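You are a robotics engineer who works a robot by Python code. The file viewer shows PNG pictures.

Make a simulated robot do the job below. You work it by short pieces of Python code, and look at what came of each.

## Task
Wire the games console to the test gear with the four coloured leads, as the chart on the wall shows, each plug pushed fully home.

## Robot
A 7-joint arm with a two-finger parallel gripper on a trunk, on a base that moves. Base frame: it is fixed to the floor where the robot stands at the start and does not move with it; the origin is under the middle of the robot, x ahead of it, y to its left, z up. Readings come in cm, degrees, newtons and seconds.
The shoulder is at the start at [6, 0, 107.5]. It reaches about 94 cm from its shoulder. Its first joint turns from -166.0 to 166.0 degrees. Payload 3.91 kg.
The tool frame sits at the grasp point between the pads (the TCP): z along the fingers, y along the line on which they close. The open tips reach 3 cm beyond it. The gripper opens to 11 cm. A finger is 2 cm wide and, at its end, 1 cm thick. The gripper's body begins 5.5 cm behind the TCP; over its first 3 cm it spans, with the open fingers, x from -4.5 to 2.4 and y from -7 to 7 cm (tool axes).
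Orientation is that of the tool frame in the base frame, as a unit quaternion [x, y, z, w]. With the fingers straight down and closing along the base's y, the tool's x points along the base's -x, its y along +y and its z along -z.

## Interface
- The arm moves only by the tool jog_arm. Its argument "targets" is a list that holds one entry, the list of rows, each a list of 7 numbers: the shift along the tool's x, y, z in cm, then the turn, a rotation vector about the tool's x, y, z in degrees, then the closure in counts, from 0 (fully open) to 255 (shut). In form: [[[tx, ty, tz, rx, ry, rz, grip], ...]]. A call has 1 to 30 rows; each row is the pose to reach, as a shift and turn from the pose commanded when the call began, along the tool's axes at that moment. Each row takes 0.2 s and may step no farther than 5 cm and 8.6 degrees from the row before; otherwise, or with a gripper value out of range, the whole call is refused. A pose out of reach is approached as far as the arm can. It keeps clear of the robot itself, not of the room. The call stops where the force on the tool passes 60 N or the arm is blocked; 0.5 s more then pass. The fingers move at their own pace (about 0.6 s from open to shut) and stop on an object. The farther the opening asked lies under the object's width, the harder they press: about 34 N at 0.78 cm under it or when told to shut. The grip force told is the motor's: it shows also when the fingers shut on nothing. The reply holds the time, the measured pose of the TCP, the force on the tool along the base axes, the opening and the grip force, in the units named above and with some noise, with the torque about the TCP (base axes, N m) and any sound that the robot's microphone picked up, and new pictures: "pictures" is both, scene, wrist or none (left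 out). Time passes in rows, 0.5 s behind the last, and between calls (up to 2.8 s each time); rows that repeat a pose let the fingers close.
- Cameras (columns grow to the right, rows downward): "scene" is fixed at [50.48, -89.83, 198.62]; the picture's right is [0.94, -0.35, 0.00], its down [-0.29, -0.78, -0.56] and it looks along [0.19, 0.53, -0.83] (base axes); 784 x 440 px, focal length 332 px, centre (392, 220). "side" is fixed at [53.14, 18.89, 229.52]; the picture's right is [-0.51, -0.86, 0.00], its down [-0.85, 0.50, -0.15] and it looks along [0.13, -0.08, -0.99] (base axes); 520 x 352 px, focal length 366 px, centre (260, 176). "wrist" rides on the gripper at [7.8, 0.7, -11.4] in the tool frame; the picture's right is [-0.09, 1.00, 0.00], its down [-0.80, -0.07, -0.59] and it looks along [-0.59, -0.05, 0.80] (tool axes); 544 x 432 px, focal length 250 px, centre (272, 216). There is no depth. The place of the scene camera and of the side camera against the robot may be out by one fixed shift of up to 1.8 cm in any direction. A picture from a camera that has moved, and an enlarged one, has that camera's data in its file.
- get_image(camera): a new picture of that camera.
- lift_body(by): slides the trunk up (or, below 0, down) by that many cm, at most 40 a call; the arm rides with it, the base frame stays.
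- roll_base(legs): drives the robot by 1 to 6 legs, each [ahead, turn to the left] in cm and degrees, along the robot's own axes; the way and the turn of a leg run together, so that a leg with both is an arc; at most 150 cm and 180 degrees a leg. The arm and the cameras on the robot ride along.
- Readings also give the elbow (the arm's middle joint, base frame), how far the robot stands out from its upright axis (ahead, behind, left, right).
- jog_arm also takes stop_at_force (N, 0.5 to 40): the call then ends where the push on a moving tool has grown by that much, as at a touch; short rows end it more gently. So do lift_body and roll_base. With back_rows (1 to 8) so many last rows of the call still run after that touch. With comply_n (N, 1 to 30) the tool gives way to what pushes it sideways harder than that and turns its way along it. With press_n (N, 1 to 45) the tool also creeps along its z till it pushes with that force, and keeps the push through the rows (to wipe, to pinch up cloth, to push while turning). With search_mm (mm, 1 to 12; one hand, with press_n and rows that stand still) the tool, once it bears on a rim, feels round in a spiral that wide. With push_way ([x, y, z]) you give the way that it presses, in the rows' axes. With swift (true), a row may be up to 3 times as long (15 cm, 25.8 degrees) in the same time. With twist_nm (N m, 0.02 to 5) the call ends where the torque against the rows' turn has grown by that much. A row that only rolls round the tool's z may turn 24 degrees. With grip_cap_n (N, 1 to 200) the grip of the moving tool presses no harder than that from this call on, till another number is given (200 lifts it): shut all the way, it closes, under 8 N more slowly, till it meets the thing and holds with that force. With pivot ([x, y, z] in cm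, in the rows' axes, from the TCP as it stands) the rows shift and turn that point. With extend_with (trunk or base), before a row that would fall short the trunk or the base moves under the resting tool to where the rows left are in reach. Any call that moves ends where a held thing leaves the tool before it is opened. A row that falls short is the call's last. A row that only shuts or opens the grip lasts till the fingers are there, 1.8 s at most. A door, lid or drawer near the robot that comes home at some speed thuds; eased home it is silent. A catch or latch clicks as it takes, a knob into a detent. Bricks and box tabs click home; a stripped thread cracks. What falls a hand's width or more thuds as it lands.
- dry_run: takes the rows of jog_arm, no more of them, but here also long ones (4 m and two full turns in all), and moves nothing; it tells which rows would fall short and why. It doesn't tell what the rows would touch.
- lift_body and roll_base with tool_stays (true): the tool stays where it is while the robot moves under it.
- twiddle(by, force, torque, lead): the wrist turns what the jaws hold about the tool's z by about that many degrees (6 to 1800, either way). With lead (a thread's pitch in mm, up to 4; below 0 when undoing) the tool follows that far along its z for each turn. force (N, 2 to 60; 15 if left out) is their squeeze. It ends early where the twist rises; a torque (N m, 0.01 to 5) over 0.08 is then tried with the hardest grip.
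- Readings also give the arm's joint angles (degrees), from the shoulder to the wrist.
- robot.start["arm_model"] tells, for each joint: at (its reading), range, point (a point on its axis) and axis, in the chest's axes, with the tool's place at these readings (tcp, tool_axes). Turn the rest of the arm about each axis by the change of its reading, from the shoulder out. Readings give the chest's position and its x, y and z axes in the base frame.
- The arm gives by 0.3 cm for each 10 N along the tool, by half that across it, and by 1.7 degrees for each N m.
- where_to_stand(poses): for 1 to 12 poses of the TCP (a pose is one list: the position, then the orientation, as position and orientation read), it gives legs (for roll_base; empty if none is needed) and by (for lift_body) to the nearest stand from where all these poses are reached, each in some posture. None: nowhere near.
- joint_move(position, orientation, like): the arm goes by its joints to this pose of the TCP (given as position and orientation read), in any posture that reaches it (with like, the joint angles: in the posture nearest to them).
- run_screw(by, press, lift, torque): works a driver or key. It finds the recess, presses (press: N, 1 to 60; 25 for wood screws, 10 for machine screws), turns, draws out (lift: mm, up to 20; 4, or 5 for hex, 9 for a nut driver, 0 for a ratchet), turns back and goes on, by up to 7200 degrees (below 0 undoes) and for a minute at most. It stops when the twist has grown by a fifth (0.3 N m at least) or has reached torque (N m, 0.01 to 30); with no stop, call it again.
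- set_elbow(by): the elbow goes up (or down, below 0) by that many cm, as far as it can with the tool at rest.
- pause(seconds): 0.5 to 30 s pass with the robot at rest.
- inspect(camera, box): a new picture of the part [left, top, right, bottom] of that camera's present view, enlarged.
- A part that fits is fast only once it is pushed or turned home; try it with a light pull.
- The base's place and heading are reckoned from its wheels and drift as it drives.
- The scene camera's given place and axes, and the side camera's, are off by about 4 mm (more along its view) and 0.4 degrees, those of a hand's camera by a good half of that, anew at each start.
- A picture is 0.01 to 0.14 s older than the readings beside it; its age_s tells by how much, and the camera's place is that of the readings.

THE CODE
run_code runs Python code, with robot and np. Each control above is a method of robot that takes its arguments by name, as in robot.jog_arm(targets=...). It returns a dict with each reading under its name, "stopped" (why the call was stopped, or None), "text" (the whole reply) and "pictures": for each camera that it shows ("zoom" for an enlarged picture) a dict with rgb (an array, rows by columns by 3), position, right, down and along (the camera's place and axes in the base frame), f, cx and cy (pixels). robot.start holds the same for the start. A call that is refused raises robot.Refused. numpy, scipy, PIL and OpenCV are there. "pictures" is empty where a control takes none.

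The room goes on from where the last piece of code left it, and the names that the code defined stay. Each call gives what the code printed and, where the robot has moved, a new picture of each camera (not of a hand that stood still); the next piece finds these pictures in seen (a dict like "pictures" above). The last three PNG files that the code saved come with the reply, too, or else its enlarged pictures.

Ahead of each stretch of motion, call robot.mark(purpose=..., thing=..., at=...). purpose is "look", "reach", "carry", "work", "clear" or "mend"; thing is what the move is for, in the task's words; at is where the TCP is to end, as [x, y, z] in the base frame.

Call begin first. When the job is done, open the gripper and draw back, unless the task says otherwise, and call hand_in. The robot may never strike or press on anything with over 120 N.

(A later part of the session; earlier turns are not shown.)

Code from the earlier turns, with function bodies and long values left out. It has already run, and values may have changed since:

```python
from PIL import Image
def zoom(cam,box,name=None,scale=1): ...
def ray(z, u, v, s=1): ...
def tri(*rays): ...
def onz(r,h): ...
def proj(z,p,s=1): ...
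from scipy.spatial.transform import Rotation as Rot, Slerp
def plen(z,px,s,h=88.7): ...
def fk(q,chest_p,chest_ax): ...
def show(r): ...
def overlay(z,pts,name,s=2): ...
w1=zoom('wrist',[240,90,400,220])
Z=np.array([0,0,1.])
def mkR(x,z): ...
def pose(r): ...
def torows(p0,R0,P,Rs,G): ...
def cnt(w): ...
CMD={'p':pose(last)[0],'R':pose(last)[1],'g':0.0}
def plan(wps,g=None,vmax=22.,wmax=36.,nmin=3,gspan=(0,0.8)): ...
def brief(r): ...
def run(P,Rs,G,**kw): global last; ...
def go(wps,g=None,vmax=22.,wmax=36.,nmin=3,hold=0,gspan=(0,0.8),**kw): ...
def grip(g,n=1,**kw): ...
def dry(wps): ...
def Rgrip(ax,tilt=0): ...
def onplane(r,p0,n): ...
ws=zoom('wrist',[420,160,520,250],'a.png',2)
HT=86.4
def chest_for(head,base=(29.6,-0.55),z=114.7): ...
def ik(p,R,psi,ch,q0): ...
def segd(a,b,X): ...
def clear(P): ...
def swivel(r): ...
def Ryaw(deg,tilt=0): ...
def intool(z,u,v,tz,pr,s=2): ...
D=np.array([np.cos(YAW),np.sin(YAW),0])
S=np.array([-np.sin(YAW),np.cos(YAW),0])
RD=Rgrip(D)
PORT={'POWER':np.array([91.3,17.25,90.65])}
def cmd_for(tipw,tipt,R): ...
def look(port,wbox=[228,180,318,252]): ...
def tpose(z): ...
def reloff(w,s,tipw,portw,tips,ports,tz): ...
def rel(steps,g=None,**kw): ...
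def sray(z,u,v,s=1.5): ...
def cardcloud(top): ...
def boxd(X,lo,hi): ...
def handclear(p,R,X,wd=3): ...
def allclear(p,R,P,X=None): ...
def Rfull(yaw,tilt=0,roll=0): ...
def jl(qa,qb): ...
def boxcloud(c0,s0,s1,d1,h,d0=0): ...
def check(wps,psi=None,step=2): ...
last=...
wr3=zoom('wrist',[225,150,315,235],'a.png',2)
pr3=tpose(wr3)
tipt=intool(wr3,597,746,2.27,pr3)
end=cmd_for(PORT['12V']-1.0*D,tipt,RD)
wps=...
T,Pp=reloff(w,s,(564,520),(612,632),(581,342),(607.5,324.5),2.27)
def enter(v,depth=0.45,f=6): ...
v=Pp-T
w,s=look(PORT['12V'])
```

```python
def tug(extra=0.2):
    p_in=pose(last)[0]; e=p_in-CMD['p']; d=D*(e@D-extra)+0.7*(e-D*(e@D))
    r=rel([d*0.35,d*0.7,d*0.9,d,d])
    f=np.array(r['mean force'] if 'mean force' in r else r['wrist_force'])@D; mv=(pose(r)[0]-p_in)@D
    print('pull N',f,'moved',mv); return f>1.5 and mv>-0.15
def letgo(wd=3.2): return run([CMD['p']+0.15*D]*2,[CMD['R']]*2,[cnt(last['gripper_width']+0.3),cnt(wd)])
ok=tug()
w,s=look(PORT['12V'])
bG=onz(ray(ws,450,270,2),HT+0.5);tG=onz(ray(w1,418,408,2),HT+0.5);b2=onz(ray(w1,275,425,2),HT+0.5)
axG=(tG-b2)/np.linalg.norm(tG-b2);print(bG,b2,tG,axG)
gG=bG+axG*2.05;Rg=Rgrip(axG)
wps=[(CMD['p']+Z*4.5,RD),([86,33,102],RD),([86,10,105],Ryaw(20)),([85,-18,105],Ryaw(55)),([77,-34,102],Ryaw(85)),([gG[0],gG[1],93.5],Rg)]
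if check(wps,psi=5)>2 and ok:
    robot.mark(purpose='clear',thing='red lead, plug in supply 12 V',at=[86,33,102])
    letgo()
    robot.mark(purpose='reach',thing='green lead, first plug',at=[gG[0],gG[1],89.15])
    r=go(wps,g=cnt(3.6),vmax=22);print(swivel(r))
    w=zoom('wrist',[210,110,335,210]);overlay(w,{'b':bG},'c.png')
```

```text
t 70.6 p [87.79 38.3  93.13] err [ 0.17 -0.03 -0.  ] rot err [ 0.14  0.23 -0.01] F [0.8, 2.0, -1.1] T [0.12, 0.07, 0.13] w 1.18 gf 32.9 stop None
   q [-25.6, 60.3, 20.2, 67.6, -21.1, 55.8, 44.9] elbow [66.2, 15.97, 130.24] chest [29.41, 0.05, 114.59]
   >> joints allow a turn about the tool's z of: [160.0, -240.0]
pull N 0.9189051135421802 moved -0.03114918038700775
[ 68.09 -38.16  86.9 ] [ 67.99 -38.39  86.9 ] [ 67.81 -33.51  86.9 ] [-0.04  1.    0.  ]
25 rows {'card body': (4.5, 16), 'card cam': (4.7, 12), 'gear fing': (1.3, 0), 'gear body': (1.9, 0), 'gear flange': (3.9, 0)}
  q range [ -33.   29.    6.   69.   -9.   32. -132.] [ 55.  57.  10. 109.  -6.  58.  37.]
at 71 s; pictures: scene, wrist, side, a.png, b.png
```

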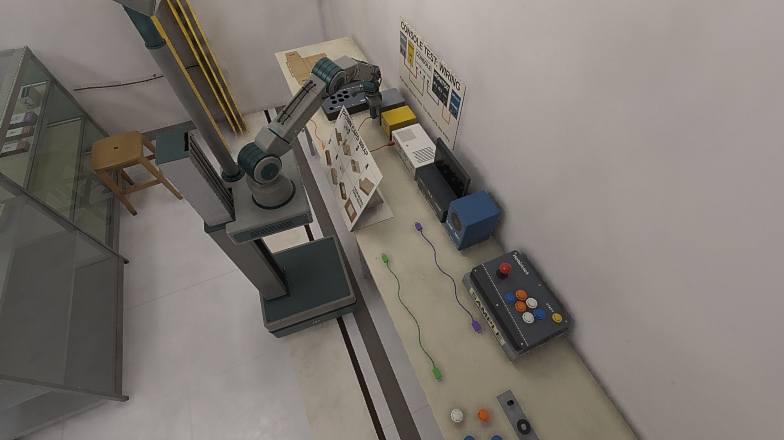

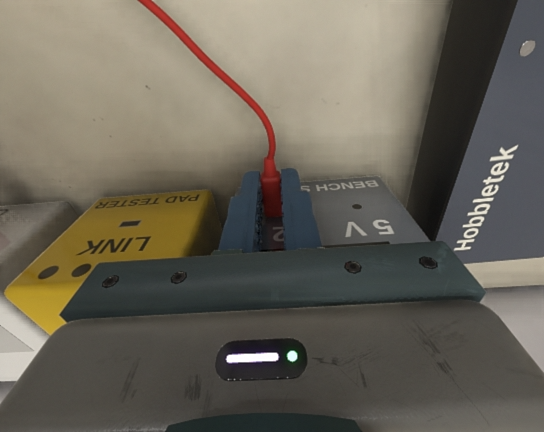

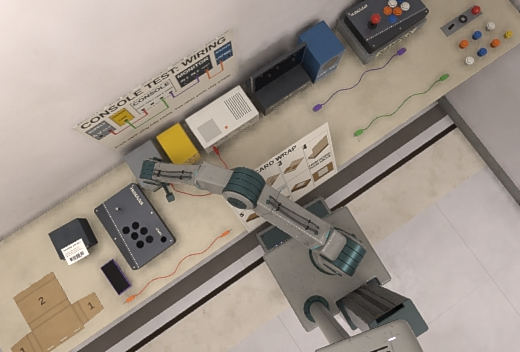

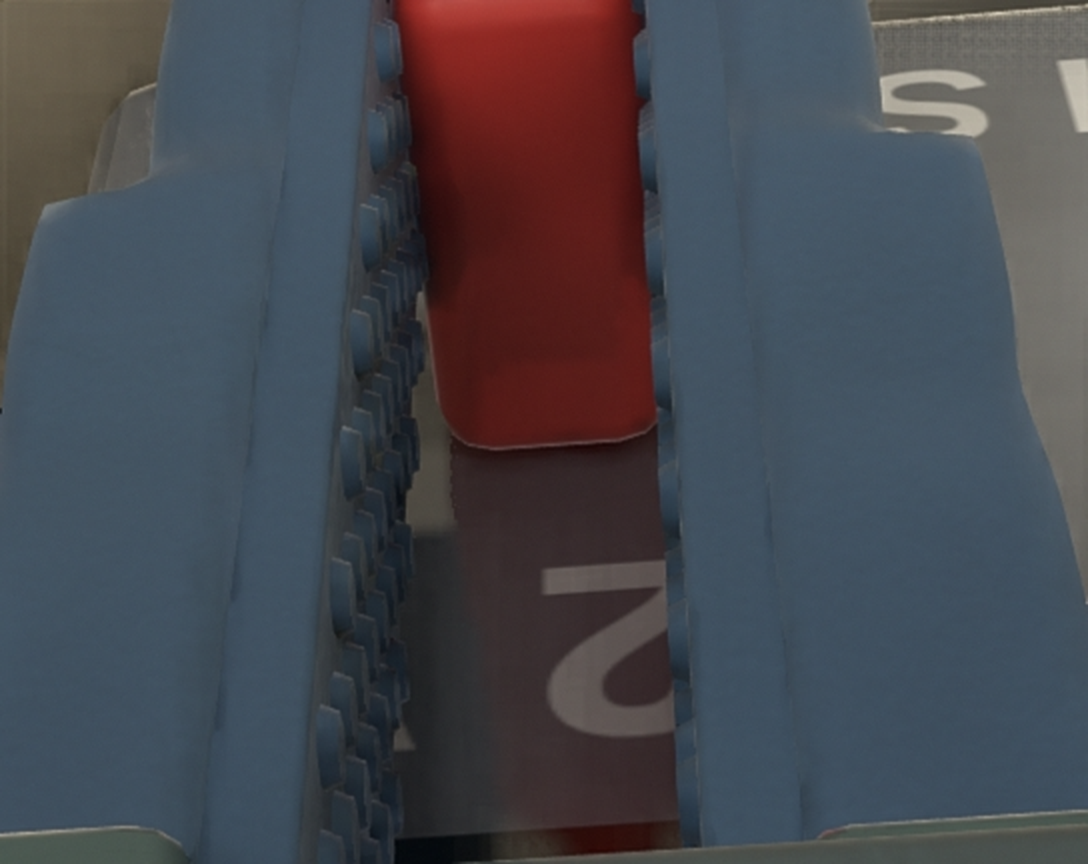

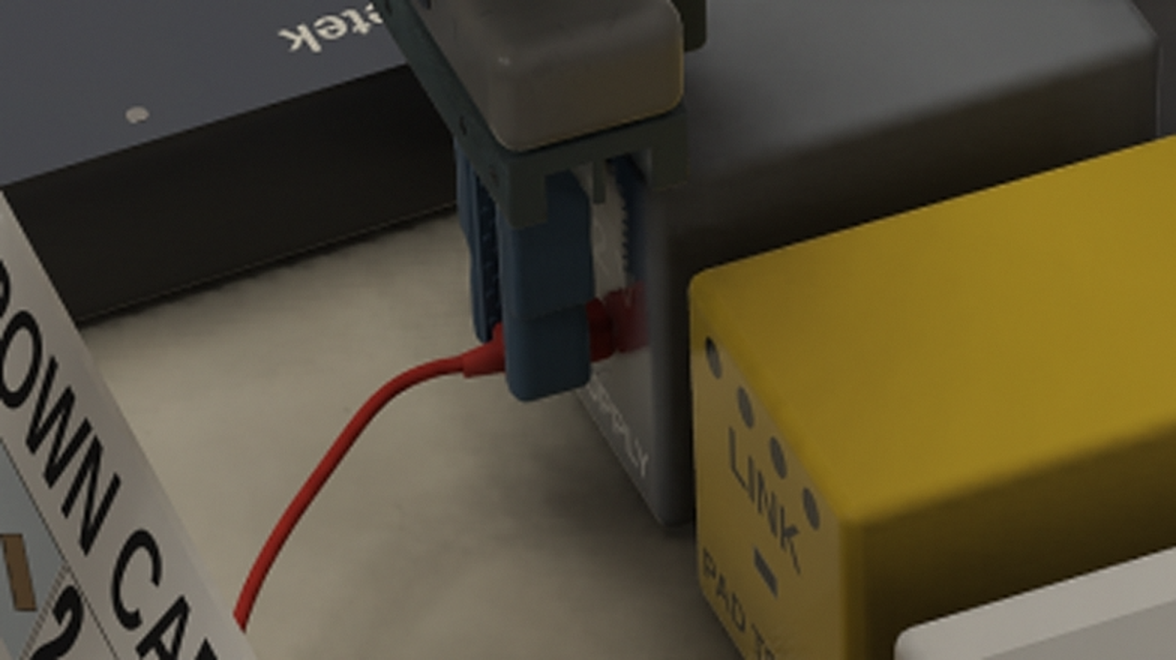

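```python
def tug(extra=0.3):
    p_in=pose(last)[0]; e=p_in-CMD['p']; d=D*(e@D-extra)+0.5*(e-D*(e@D))
    r=rel([d*0.35,d*0.7,d*0.9,d])
    f=np.array(r['wrist_force'])@D
    if f<2 and (pose(r)[0]-p_in)@D>-0.12:
        r=rel([-D*min(0.25,0.045*(3.5-f))]*2); f=np.array(r['wrist_force'])@D
    mv=(pose(r)[0]-p_in)@D
    print('pull N',f,'moved',mv); return f>1.5 and mv>-0.15
r=rel([-D*0.12]*2)
ok=np.array(r['wrist_force'])@D>1.5 and r['position'][0]>87.68
w,s=look(PORT['12V'])
if ok:
    robot.mark(purpose='clear',thing='red lead, plug in supply 12 V',at=[86,33,102])
    letgo()
    robot.mark(purpose='reach',thing='green lead, first plug',at=[gG[0],gG[1],89.15])
    r=go(wps,g=cnt(3.6),vmax=22);print(swivel(r))
    w=zoom('wrist',[210,110,335,210]);overlay(w,{'b':bG},'c.png')
```

```text
t 71.0 p [87.78 38.29 93.12] err [ 0.28 -0.03 -0.01] rot err [ 0.15 -0.   -0.24] F [3.3, 2.2, -1.8] T [0.07, -0.05, 0.13] w 1.18 gf 33.1 stop None
   q [-25.6, 60.2, 20.1, 67.8, -21.2, 55.5, 45.0] elbow [66.1, 16.03, 130.22] chest [29.42, 0.05, 114.59]
   >> joints allow a turn about the tool's z of: [160.0, -240.0]
t 71.7 p [87.74 38.3  93.17] err [ 0.09 -0.03  0.04] rot err [ 0.15 -0.11 -0.13] F [-0.4, 1.0, 0.4] T [0.03, 0.01, -0.01] w 3.18 gf 0.1 stop None
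   q [-25.6, 60.1, 20.0, 67.9, -21.2, 55.4, 45.0] elbow [66.1, 16.03, 130.22] chest [29.37, 0.03, 114.59]
   >> joints allow a turn about the tool's z of: [160.0, -240.0]
t 77.7 p [ 68.01 -36.12  93.47] err [-0.01 -0.01 -0.03] rot err [ 0.24  0.09 -0.31] F [-0.2, 0.5, -1.4] T [0.0, -0.01, 0.01] w 3.45 gf 0.0 stop None
   q [74.9, 44.2, 35.3, 110.0, -40.1, 38.8, -106.4] elbow [45.13, -27.36, 139.8] chest [29.71, -0.65, 114.62]
   >> joints allow a turn about the tool's z of: [360.0, -80.0]
(np.float64(23.686958142909283), [33.2, 17.5, 16.4])
at 78 s; pictures: scene, wrist, side, a.png, b.png, c.png
```

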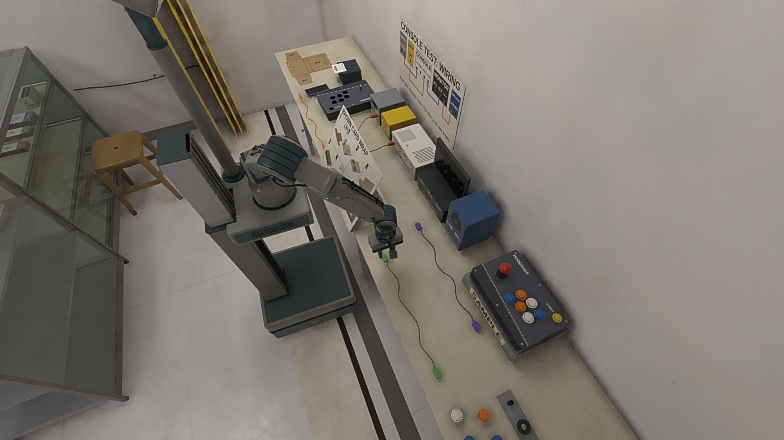

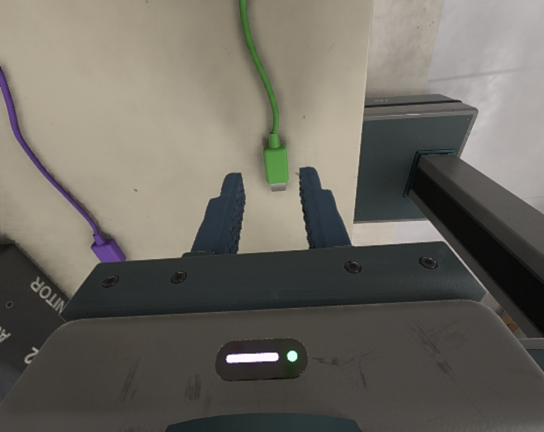

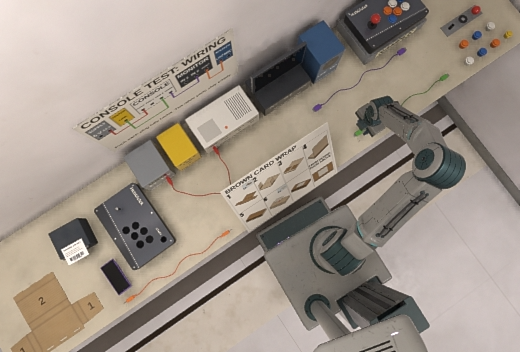

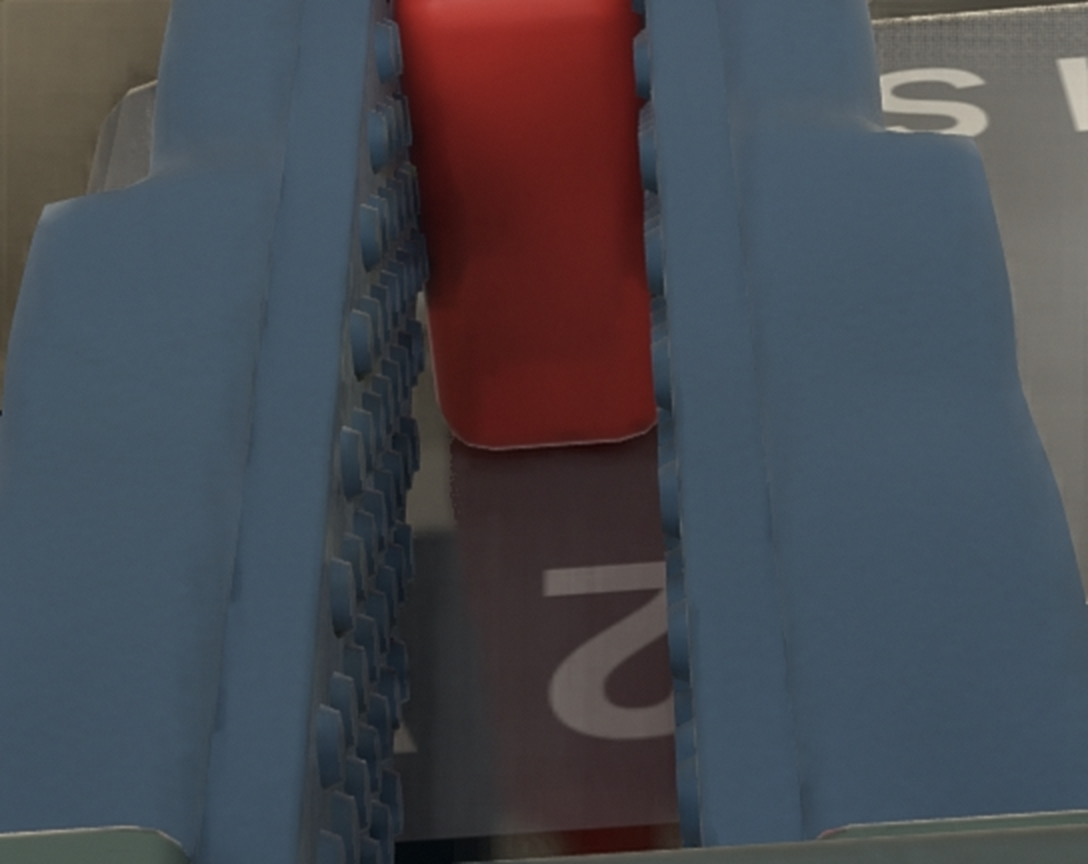

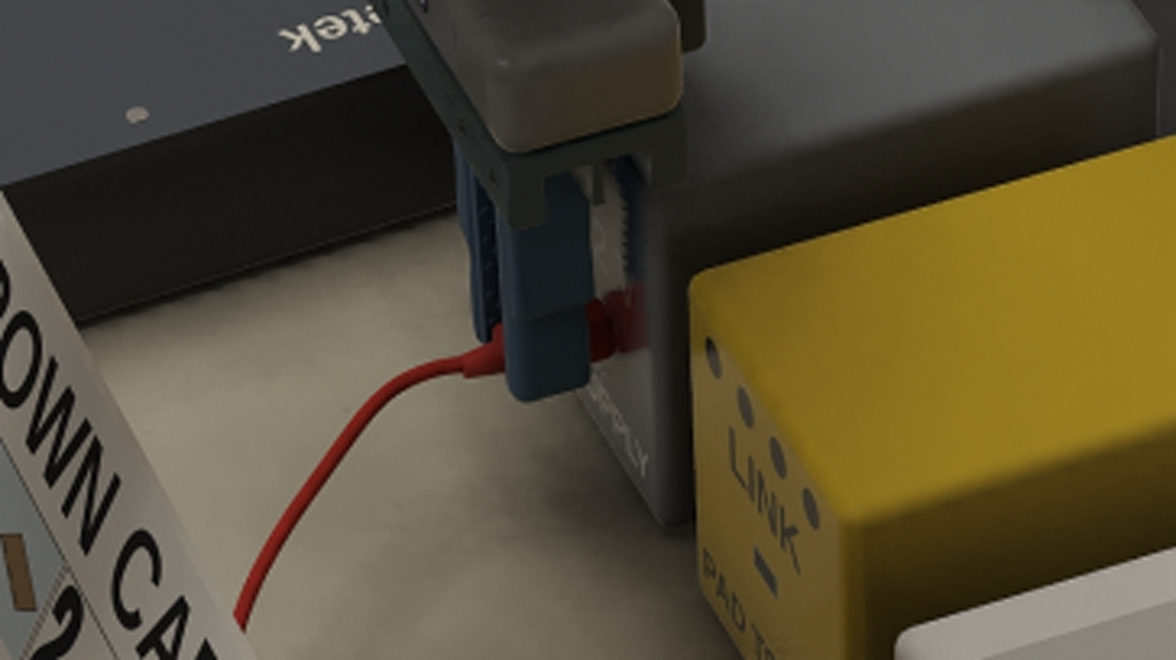

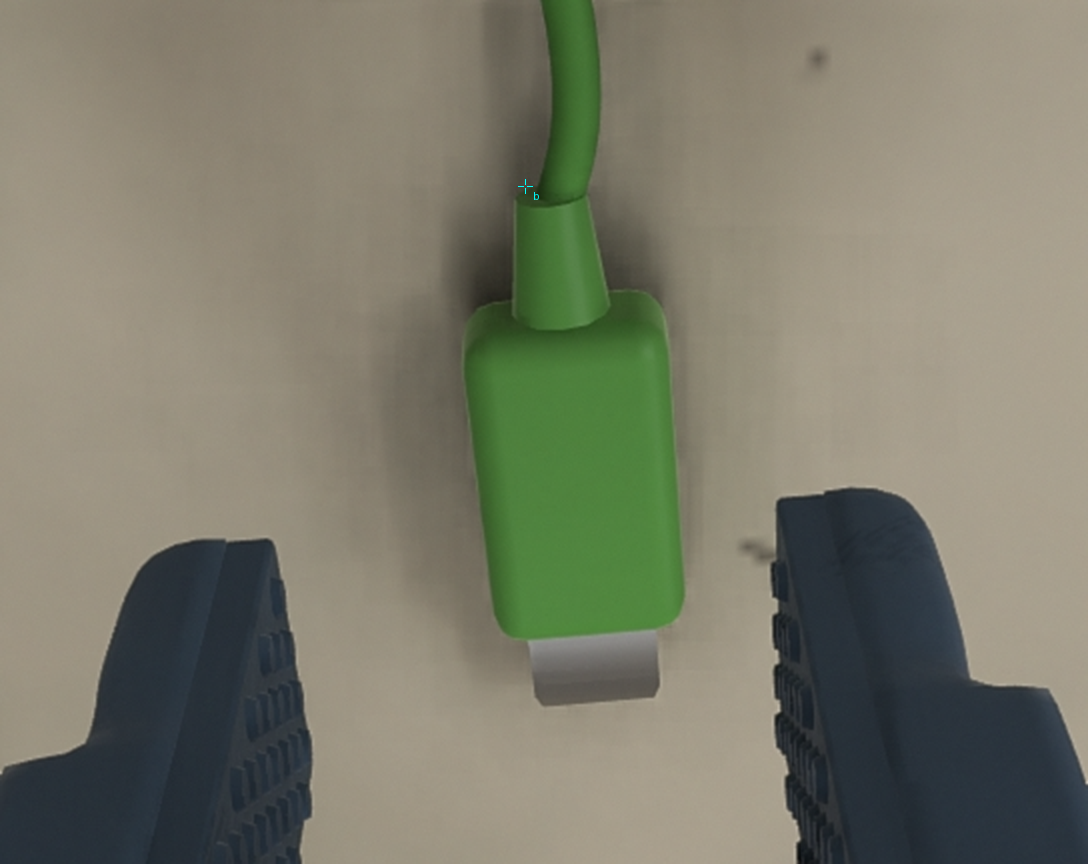

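```python
def grasp(w,boot,tip,hb,ht,back=2.95,wd=3.0,wplug=1.7,z=89.15,tilt=0):
    b=onz(ray(w,*boot,2),HT+hb);t=onz(ray(w,*tip,2),HT+ht);t[2]=b[2]
    ax=(t-b)/np.linalg.norm(t-b);print('boot',b,'tip',t,'len',np.linalg.norm(t-b),'yaw',np.degrees(np.arctan2(ax[1],ax[0])))
    R=Rgrip(ax,tilt);p=t-ax*(back+2.2*np.sin(np.radians(tilt)));p[2]=z
    e=tpose(w)[0]-CMD['p'];p[:2]-=e[:2]*0.7
    r=go([(p,R)],g=cnt(wd),vmax=6,gspan=(0.3,1))
    if r['wrist_force'][2]>5: print('on the bench');return False
    r=run([p]*3,[R]*3,[cnt((wd+wplug)/2),cnt(wplug),255]);return True
wg0=w
grasp(w,(551,197),(598,701),0.5,0.66)
wg1=zoom('wrist',[225,150,315,235],'a.png',2)
z=zoom('side',[150,130,270,215],'c.png',2)
```

```text
boot [ 67.89 -38.06  86.9 ] tip [ 67.69 -33.25  86.9 ] len 4.814830665796807 yaw 92.34069816610807
t 79.2 p [ 67.84 -36.15  89.06] err [ 0.12  0.01 -0.09] rot err [-0.09  0.24 -0.07] F [0.4, 0.7, -0.6] T [0.01, -0.05, 0.0] w 3.04 gf 0.2 stop None
   q [71.8, 48.5, 30.8, 109.9, -44.1, 33.8, -103.8] elbow [46.61, -28.52, 137.23] chest [29.73, -0.66, 114.62]
   >> joints allow a turn about the tool's z of: [360.0, -80.0]
t 80.8 p [ 67.74 -36.1   89.25] err [0.02 0.06 0.1 ] rot err [0.08 0.08 0.01] F [-0.5, -0.9, 0.4] T [0.01, 0.0, 0.02] w 1.65 gf 30.5 stop None
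   q [72.1, 48.5, 31.0, 109.8, -43.9, 34.1, -104.1] elbow [46.88, -28.53, 136.98] chest [29.73, -0.66, 114.62]
   >> mean force: [0.02, -0.18, 0.23]
   >> joints allow a turn about the tool's z of: [360.0, -80.0]
at 81 s; pictures: scene, wrist, side, a.png, c.png
```

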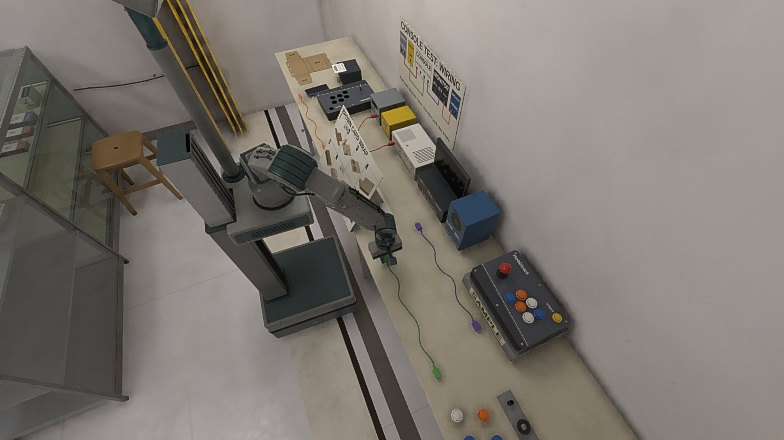

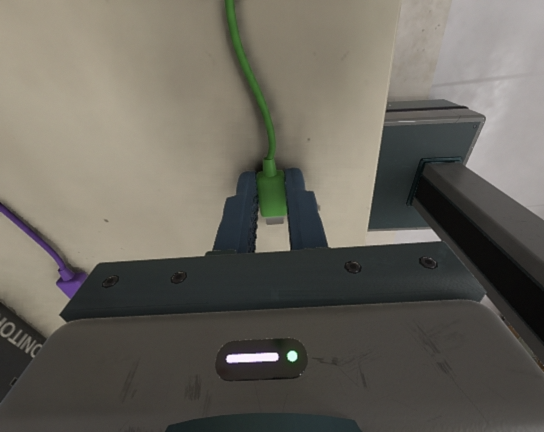

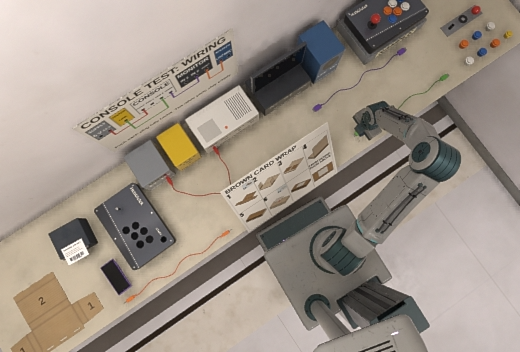

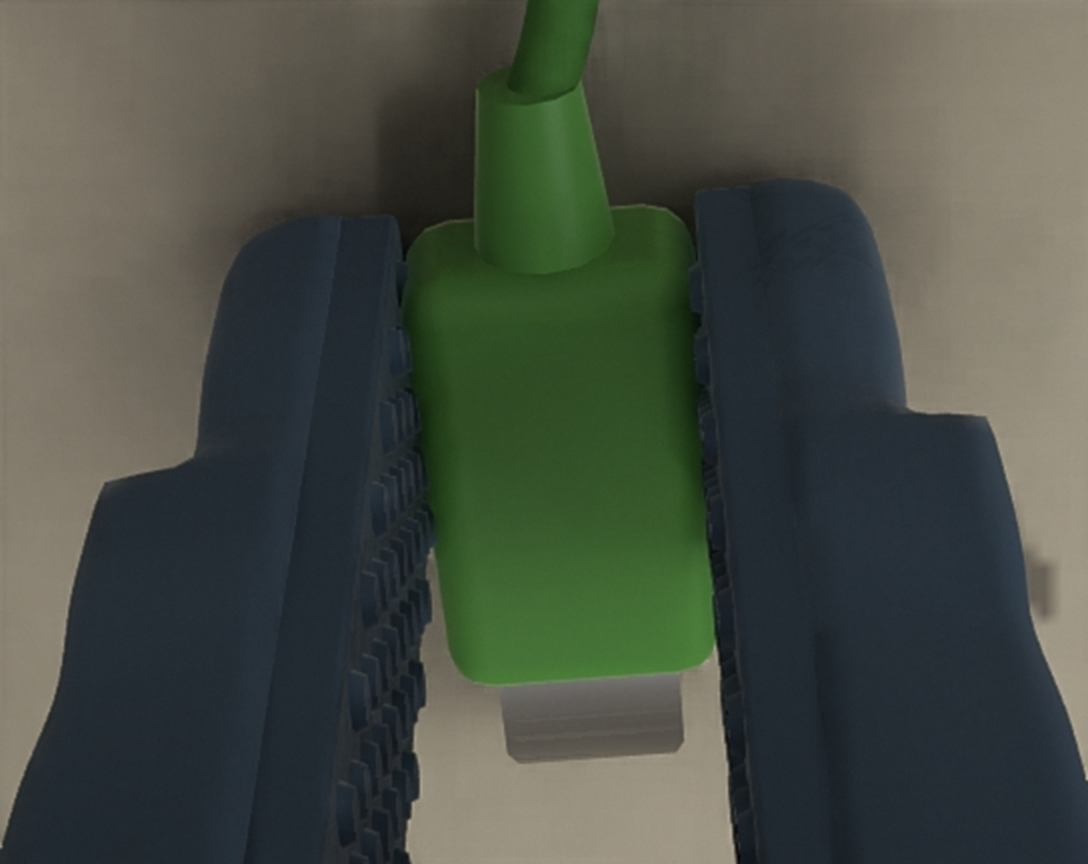

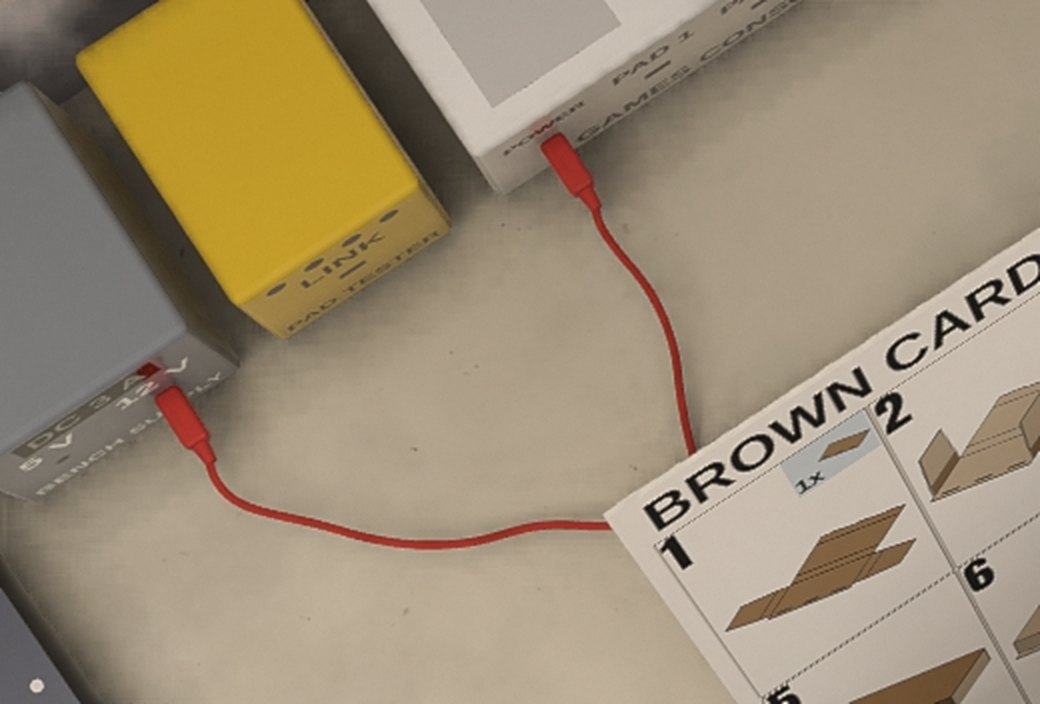

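```python
PORT['PAD2']=PORT['POWER']-S*12.0;PORT['VIDEO']=PORT['POWER']-S*18.0;PORT['LINK']=PORT['POWER']+S*11.05
tipt=intool(wg1,597,758,2.06,tpose(wg1))+[0,0,0.16];print(tipt)
end=cmd_for(PORT['PAD2']-0.9*D,tipt,RD)
wps=[([70,-35.5,94],Ryaw(88)),([82,-31,98],Ryaw(65)),([87,-16,98.5],Ryaw(55)),([87.2,0,96.5],Ryaw(20)),(end[0]-0.5*D+1.0*Z,RD),end]
if check(wps,psi=30)>2:
    robot.mark(purpose='carry',thing='green lead, plug for console PAD 2',at=list(end[0]))
    r=go(wps,vmax=14);print(swivel(r))
    w,s=look(PORT['PAD2'])
    zB=zoom('scene',[360,190,440,265],'c.png',1.5)
```

```text
[-2.88  0.    2.22]
19 rows {'card cam': (4.1, 12), 'gear fing': (2.8, 18), 'gear body': (3.3, 18), 'gear flange': (5.6, 18)}
  q range [ 22.  45.  40.  94. -52.  39. -97.] [ 79.  51.  44. 111. -39.  53.  37.]
t 85.9 p [88.04  4.98 93.02] err [-0.05 -0.06  0.1 ] rot err [ 0.27 -0.23  0.22] F [0.2, 0.5, 0.1] T [0.03, -0.02, 0.01] w 1.65 gf 30.3 stop None
   q [4.8, 44.6, 14.7, 100.3, -17.5, 37.1, 16.3] elbow [64.85, -1.37, 139.13] chest [29.67, -0.55, 114.73]
   >> joints allow a turn about the tool's z of: [220.0, -220.0]
(np.float64(10.550647986907107), [24.8, 12.1, 16.0])
at 86 s; pictures: scene, wrist, side, a.png, b.png, c.png
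```

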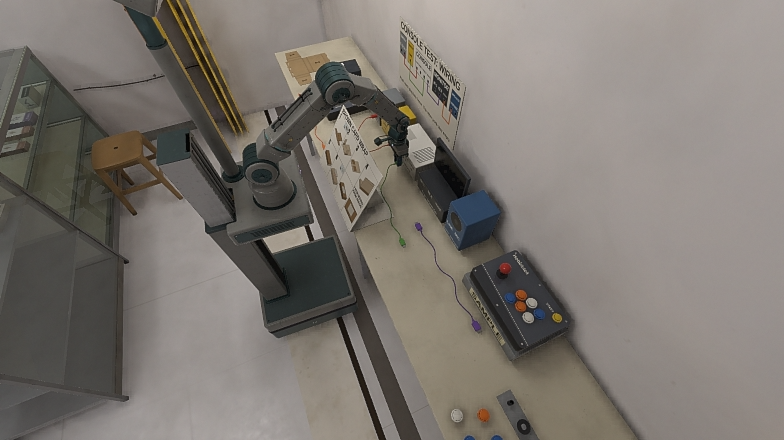

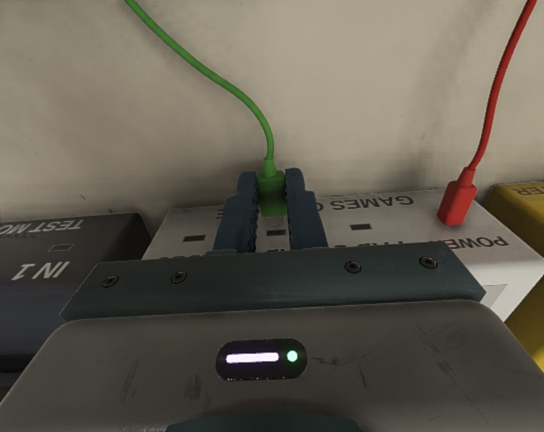

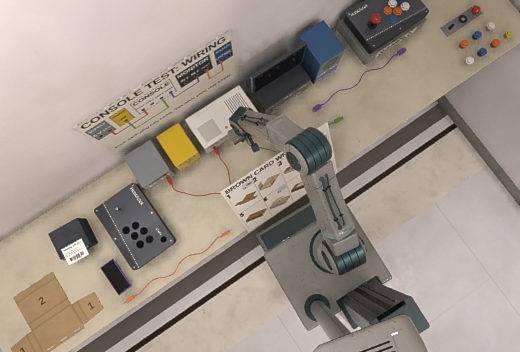

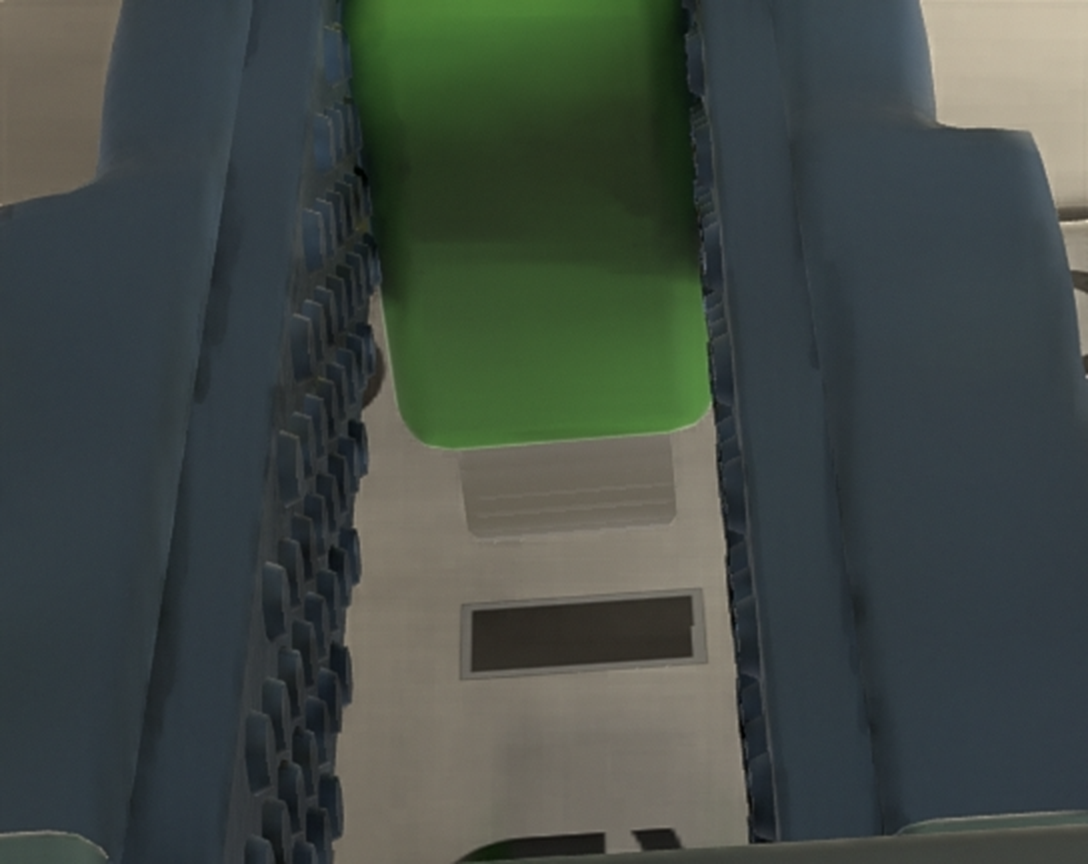

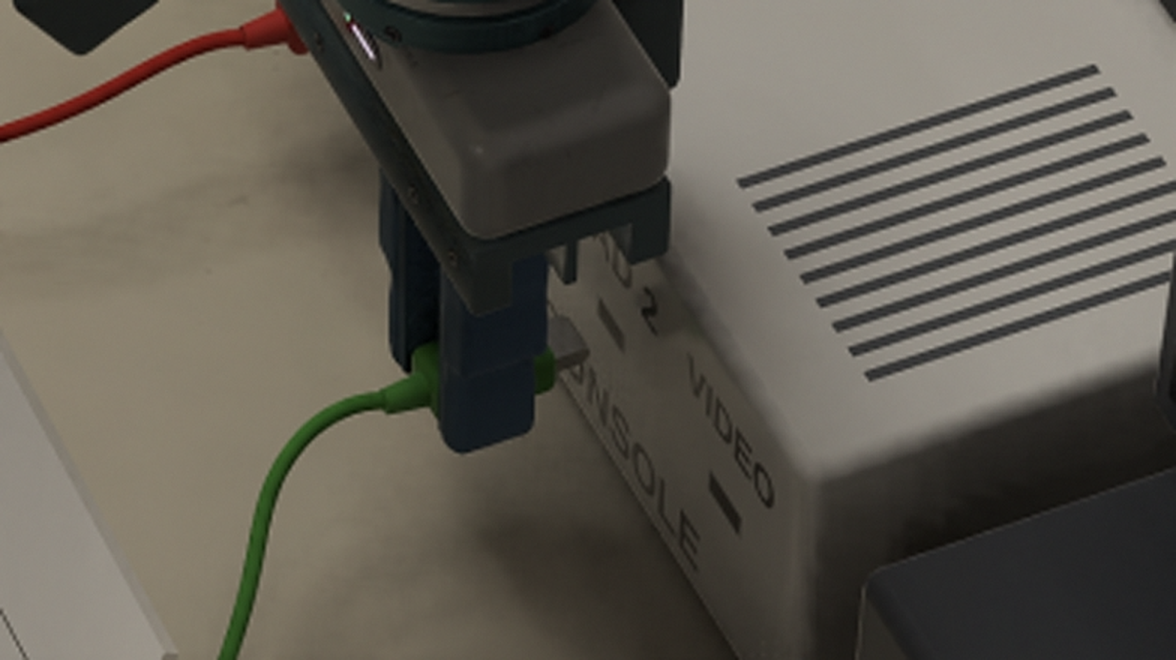

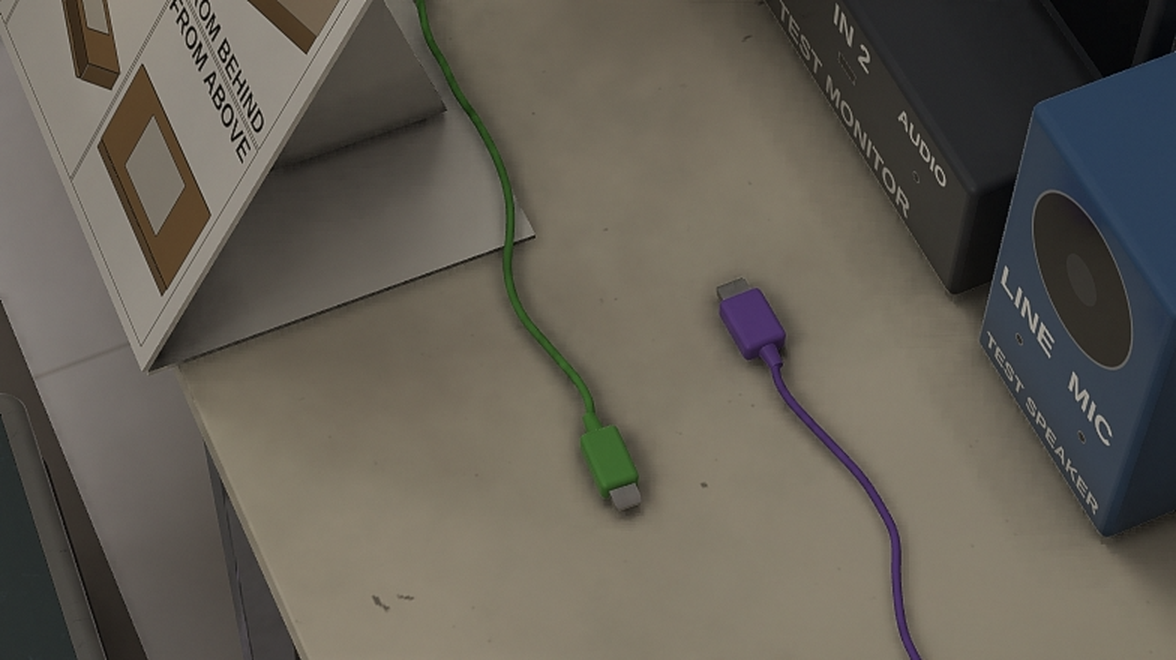

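```python
Image.fromarray(s['rgb'][185:255,350:440]).resize((1080,840),Image.BICUBIC).point(lambda v:min(255,int(v*2))).save('c.png')
T,Pp=reloff(w,s,(573,521),(583,633.5),(578.5,336.5),(611,323),2.22)
v=Pp-T
if abs(v@Z)<0.2:
    robot.mark(purpose='work',thing='green lead, plug into console PAD 2',at=list(CMD['p']+v+D*0.95))
    r=enter(v)
    w,s=look(PORT['PAD2'])
```

```text
tip [91.09  5.38 90.75] tool [-2.91  0.02  2.22] port [91.9   5.43 90.83] res [0.02 0.02] offset D,S,Z [0.81 0.   0.08] scene shift [-0.5  -1.09 -1.16]
t 88.0 p [89.24  5.14 92.97] err [-0.11  0.02 -0.03] rot err [0.15 0.11 0.22] F [-4.8, -1.1, 0.0] T [-0.02, 0.15, -0.01] w 1.65 gf 31.3 stop None
   q [4.7, 45.9, 14.8, 97.4, -17.3, 39.0, 15.7] elbow [65.4, -1.32, 138.36] chest [29.65, -0.55, 114.73]
   >> joints allow a turn about the tool's z of: [210.0, -220.0]
at 88 s; pictures: scene, wrist, side, c.png, a.png, b.png
```

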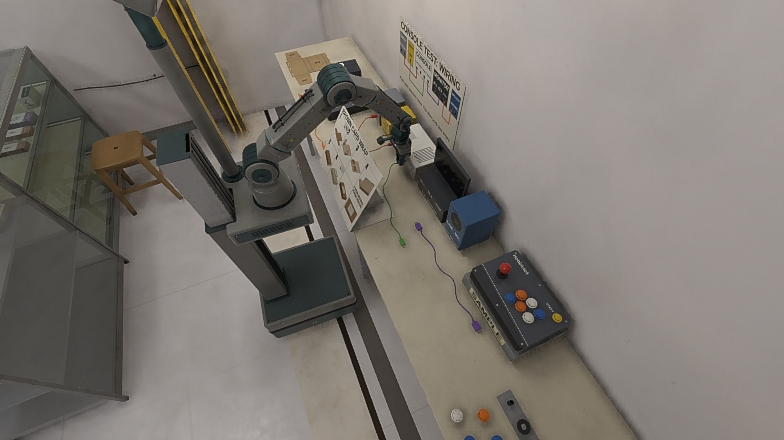

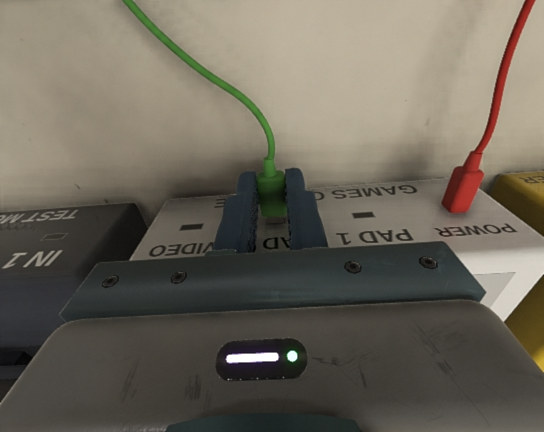

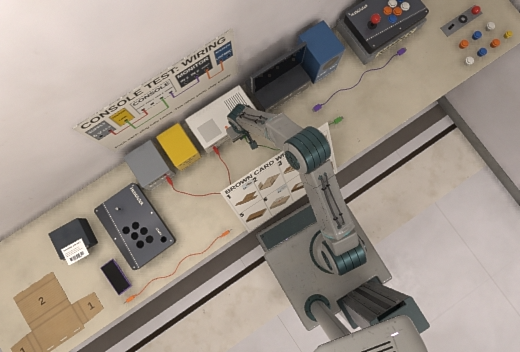

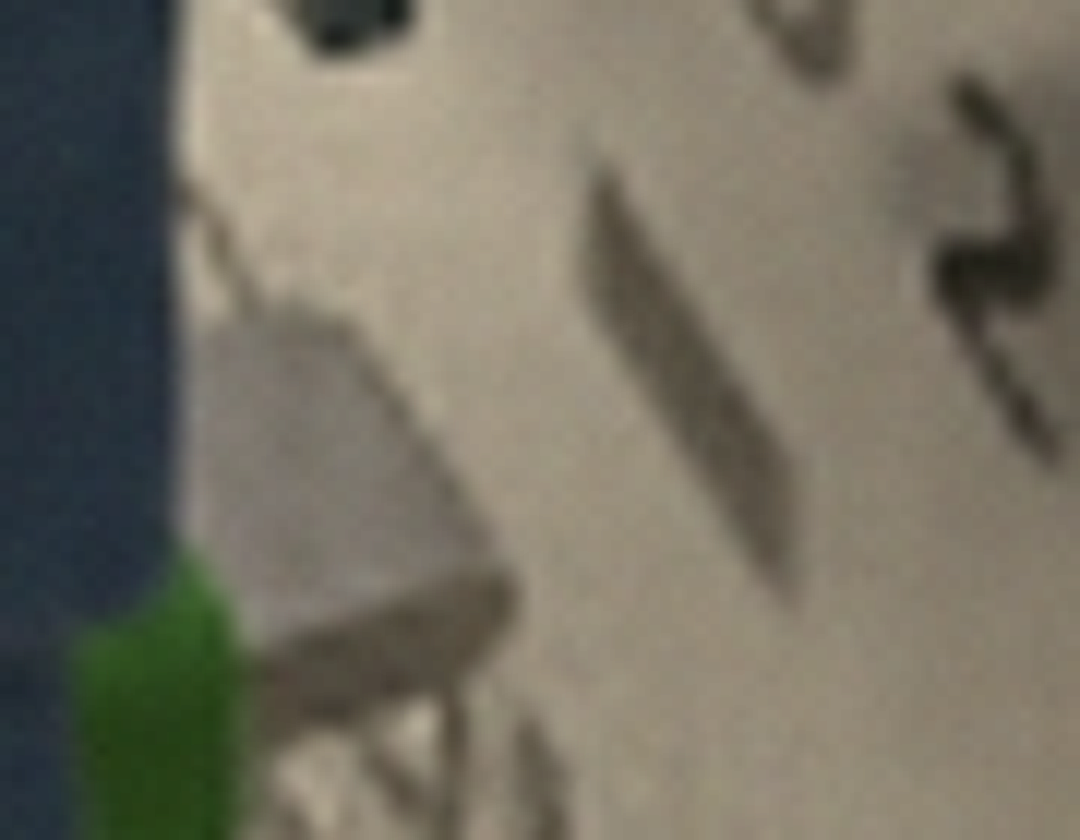

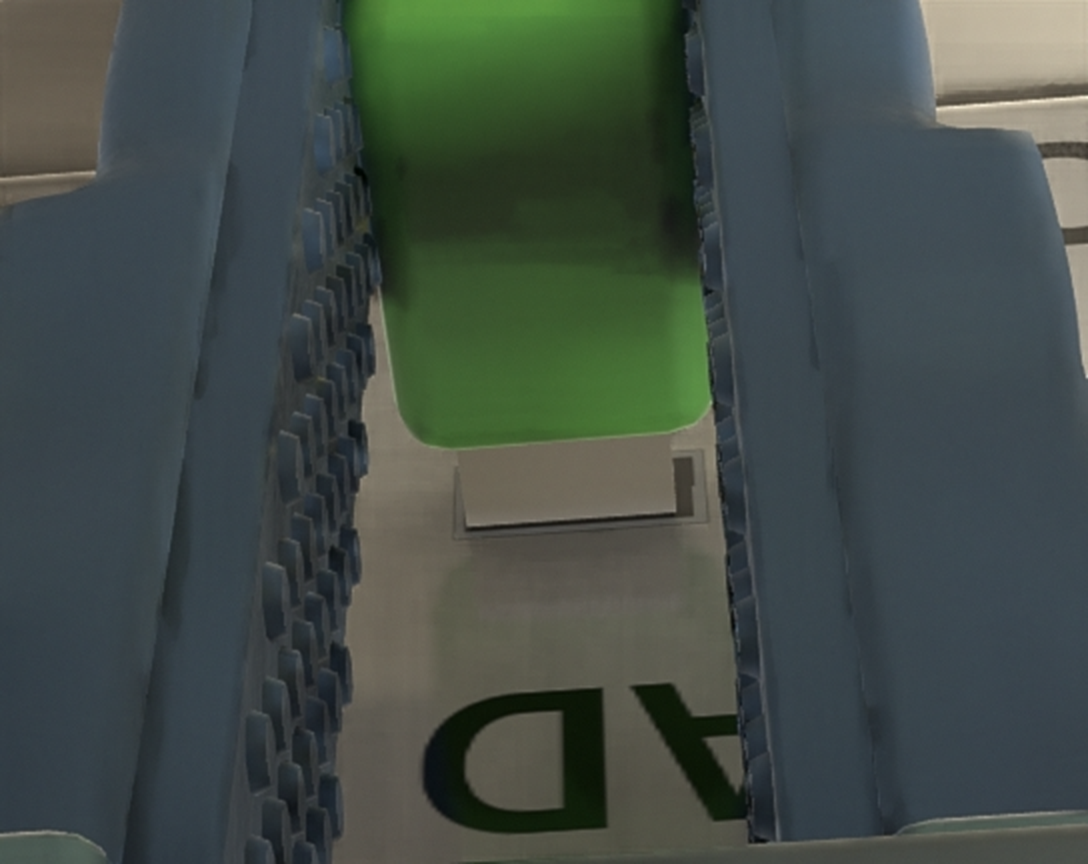

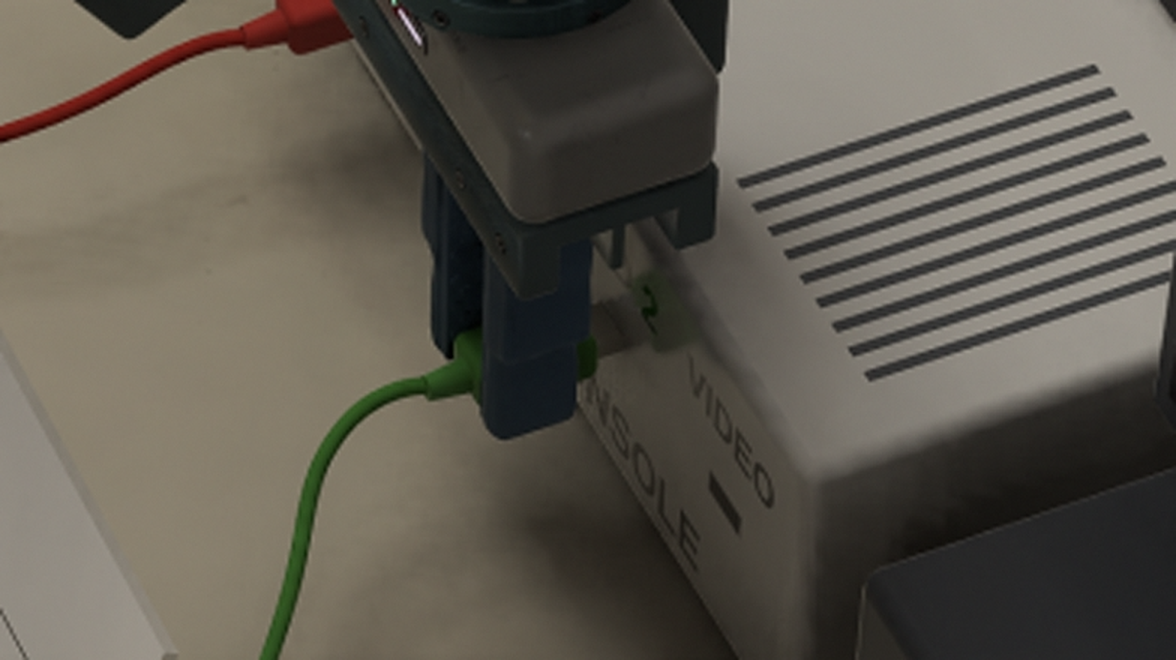

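```python
def home(lat=np.zeros(3),dist=1.25):
    n=int(round(dist/0.125))
    r=rel([D*dist*i/n+lat for i in range(1,n+1)],stop_at_force=20)
    return 'snap' in r['text'] or 'click' in r['text']
ok=home(S*0.04) and tug()
w,s=look(PORT['PAD2']);print(ok)
zB=zoom('scene',[375,215,435,260],'c.png',1.5)
```

```text
t 90.3 p [90.    5.11 93.14] err [-0.59 -0.12  0.14] rot err [-0.22  0.79 -0.01] F [-13.3, -0.8, 1.5] T [-0.01, 0.26, -0.05] w 1.65 gf 30.5 stop None
   q [4.9, 47.5, 14.9, 94.3, -17.0, 41.5, 14.9] elbow [65.99, -1.65, 137.58] chest [29.27, -0.05, 114.74]
   >> joints allow a turn about the tool's z of: [210.0, -220.0]
   >> heard: snap
t 91.2 p [89.97  5.08 93.11] err [ 0.27 -0.06  0.04] rot err [0.26 0.23 0.22] F [-0.4, 2.9, 0.0] T [0.07, 0.0, 0.07] w 1.65 gf 30.7 stop None
   q [4.8, 46.6, 14.9, 95.9, -17.1, 39.9, 15.2] elbow [66.02, -1.63, 137.8] chest [29.52, -0.37, 114.77]
   >> joints allow a turn about the tool's z of: [210.0, -220.0]
t 91.7 p [89.96  5.08 93.09] err [ 0.43 -0.05  0.02] rot err [ 0.15 -0.11  0.22] F [5.3, 2.6, -1.2] T [0.11, -0.08, 0.06] w 1.65 gf 30.5 stop None
   q [4.5, 46.3, 14.7, 96.4, -17.2, 39.3, 15.5] elbow [65.72, -1.77, 138.32] chest [29.9, -0.46, 114.73]
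   >> joints allow a turn about the tool's z of: [210.0, -220.0]
pull N 5.446856220868968 moved -0.04173283211426473
True
at 92 s; pictures: scene, wrist, side, a.png, b.png, c.png
```

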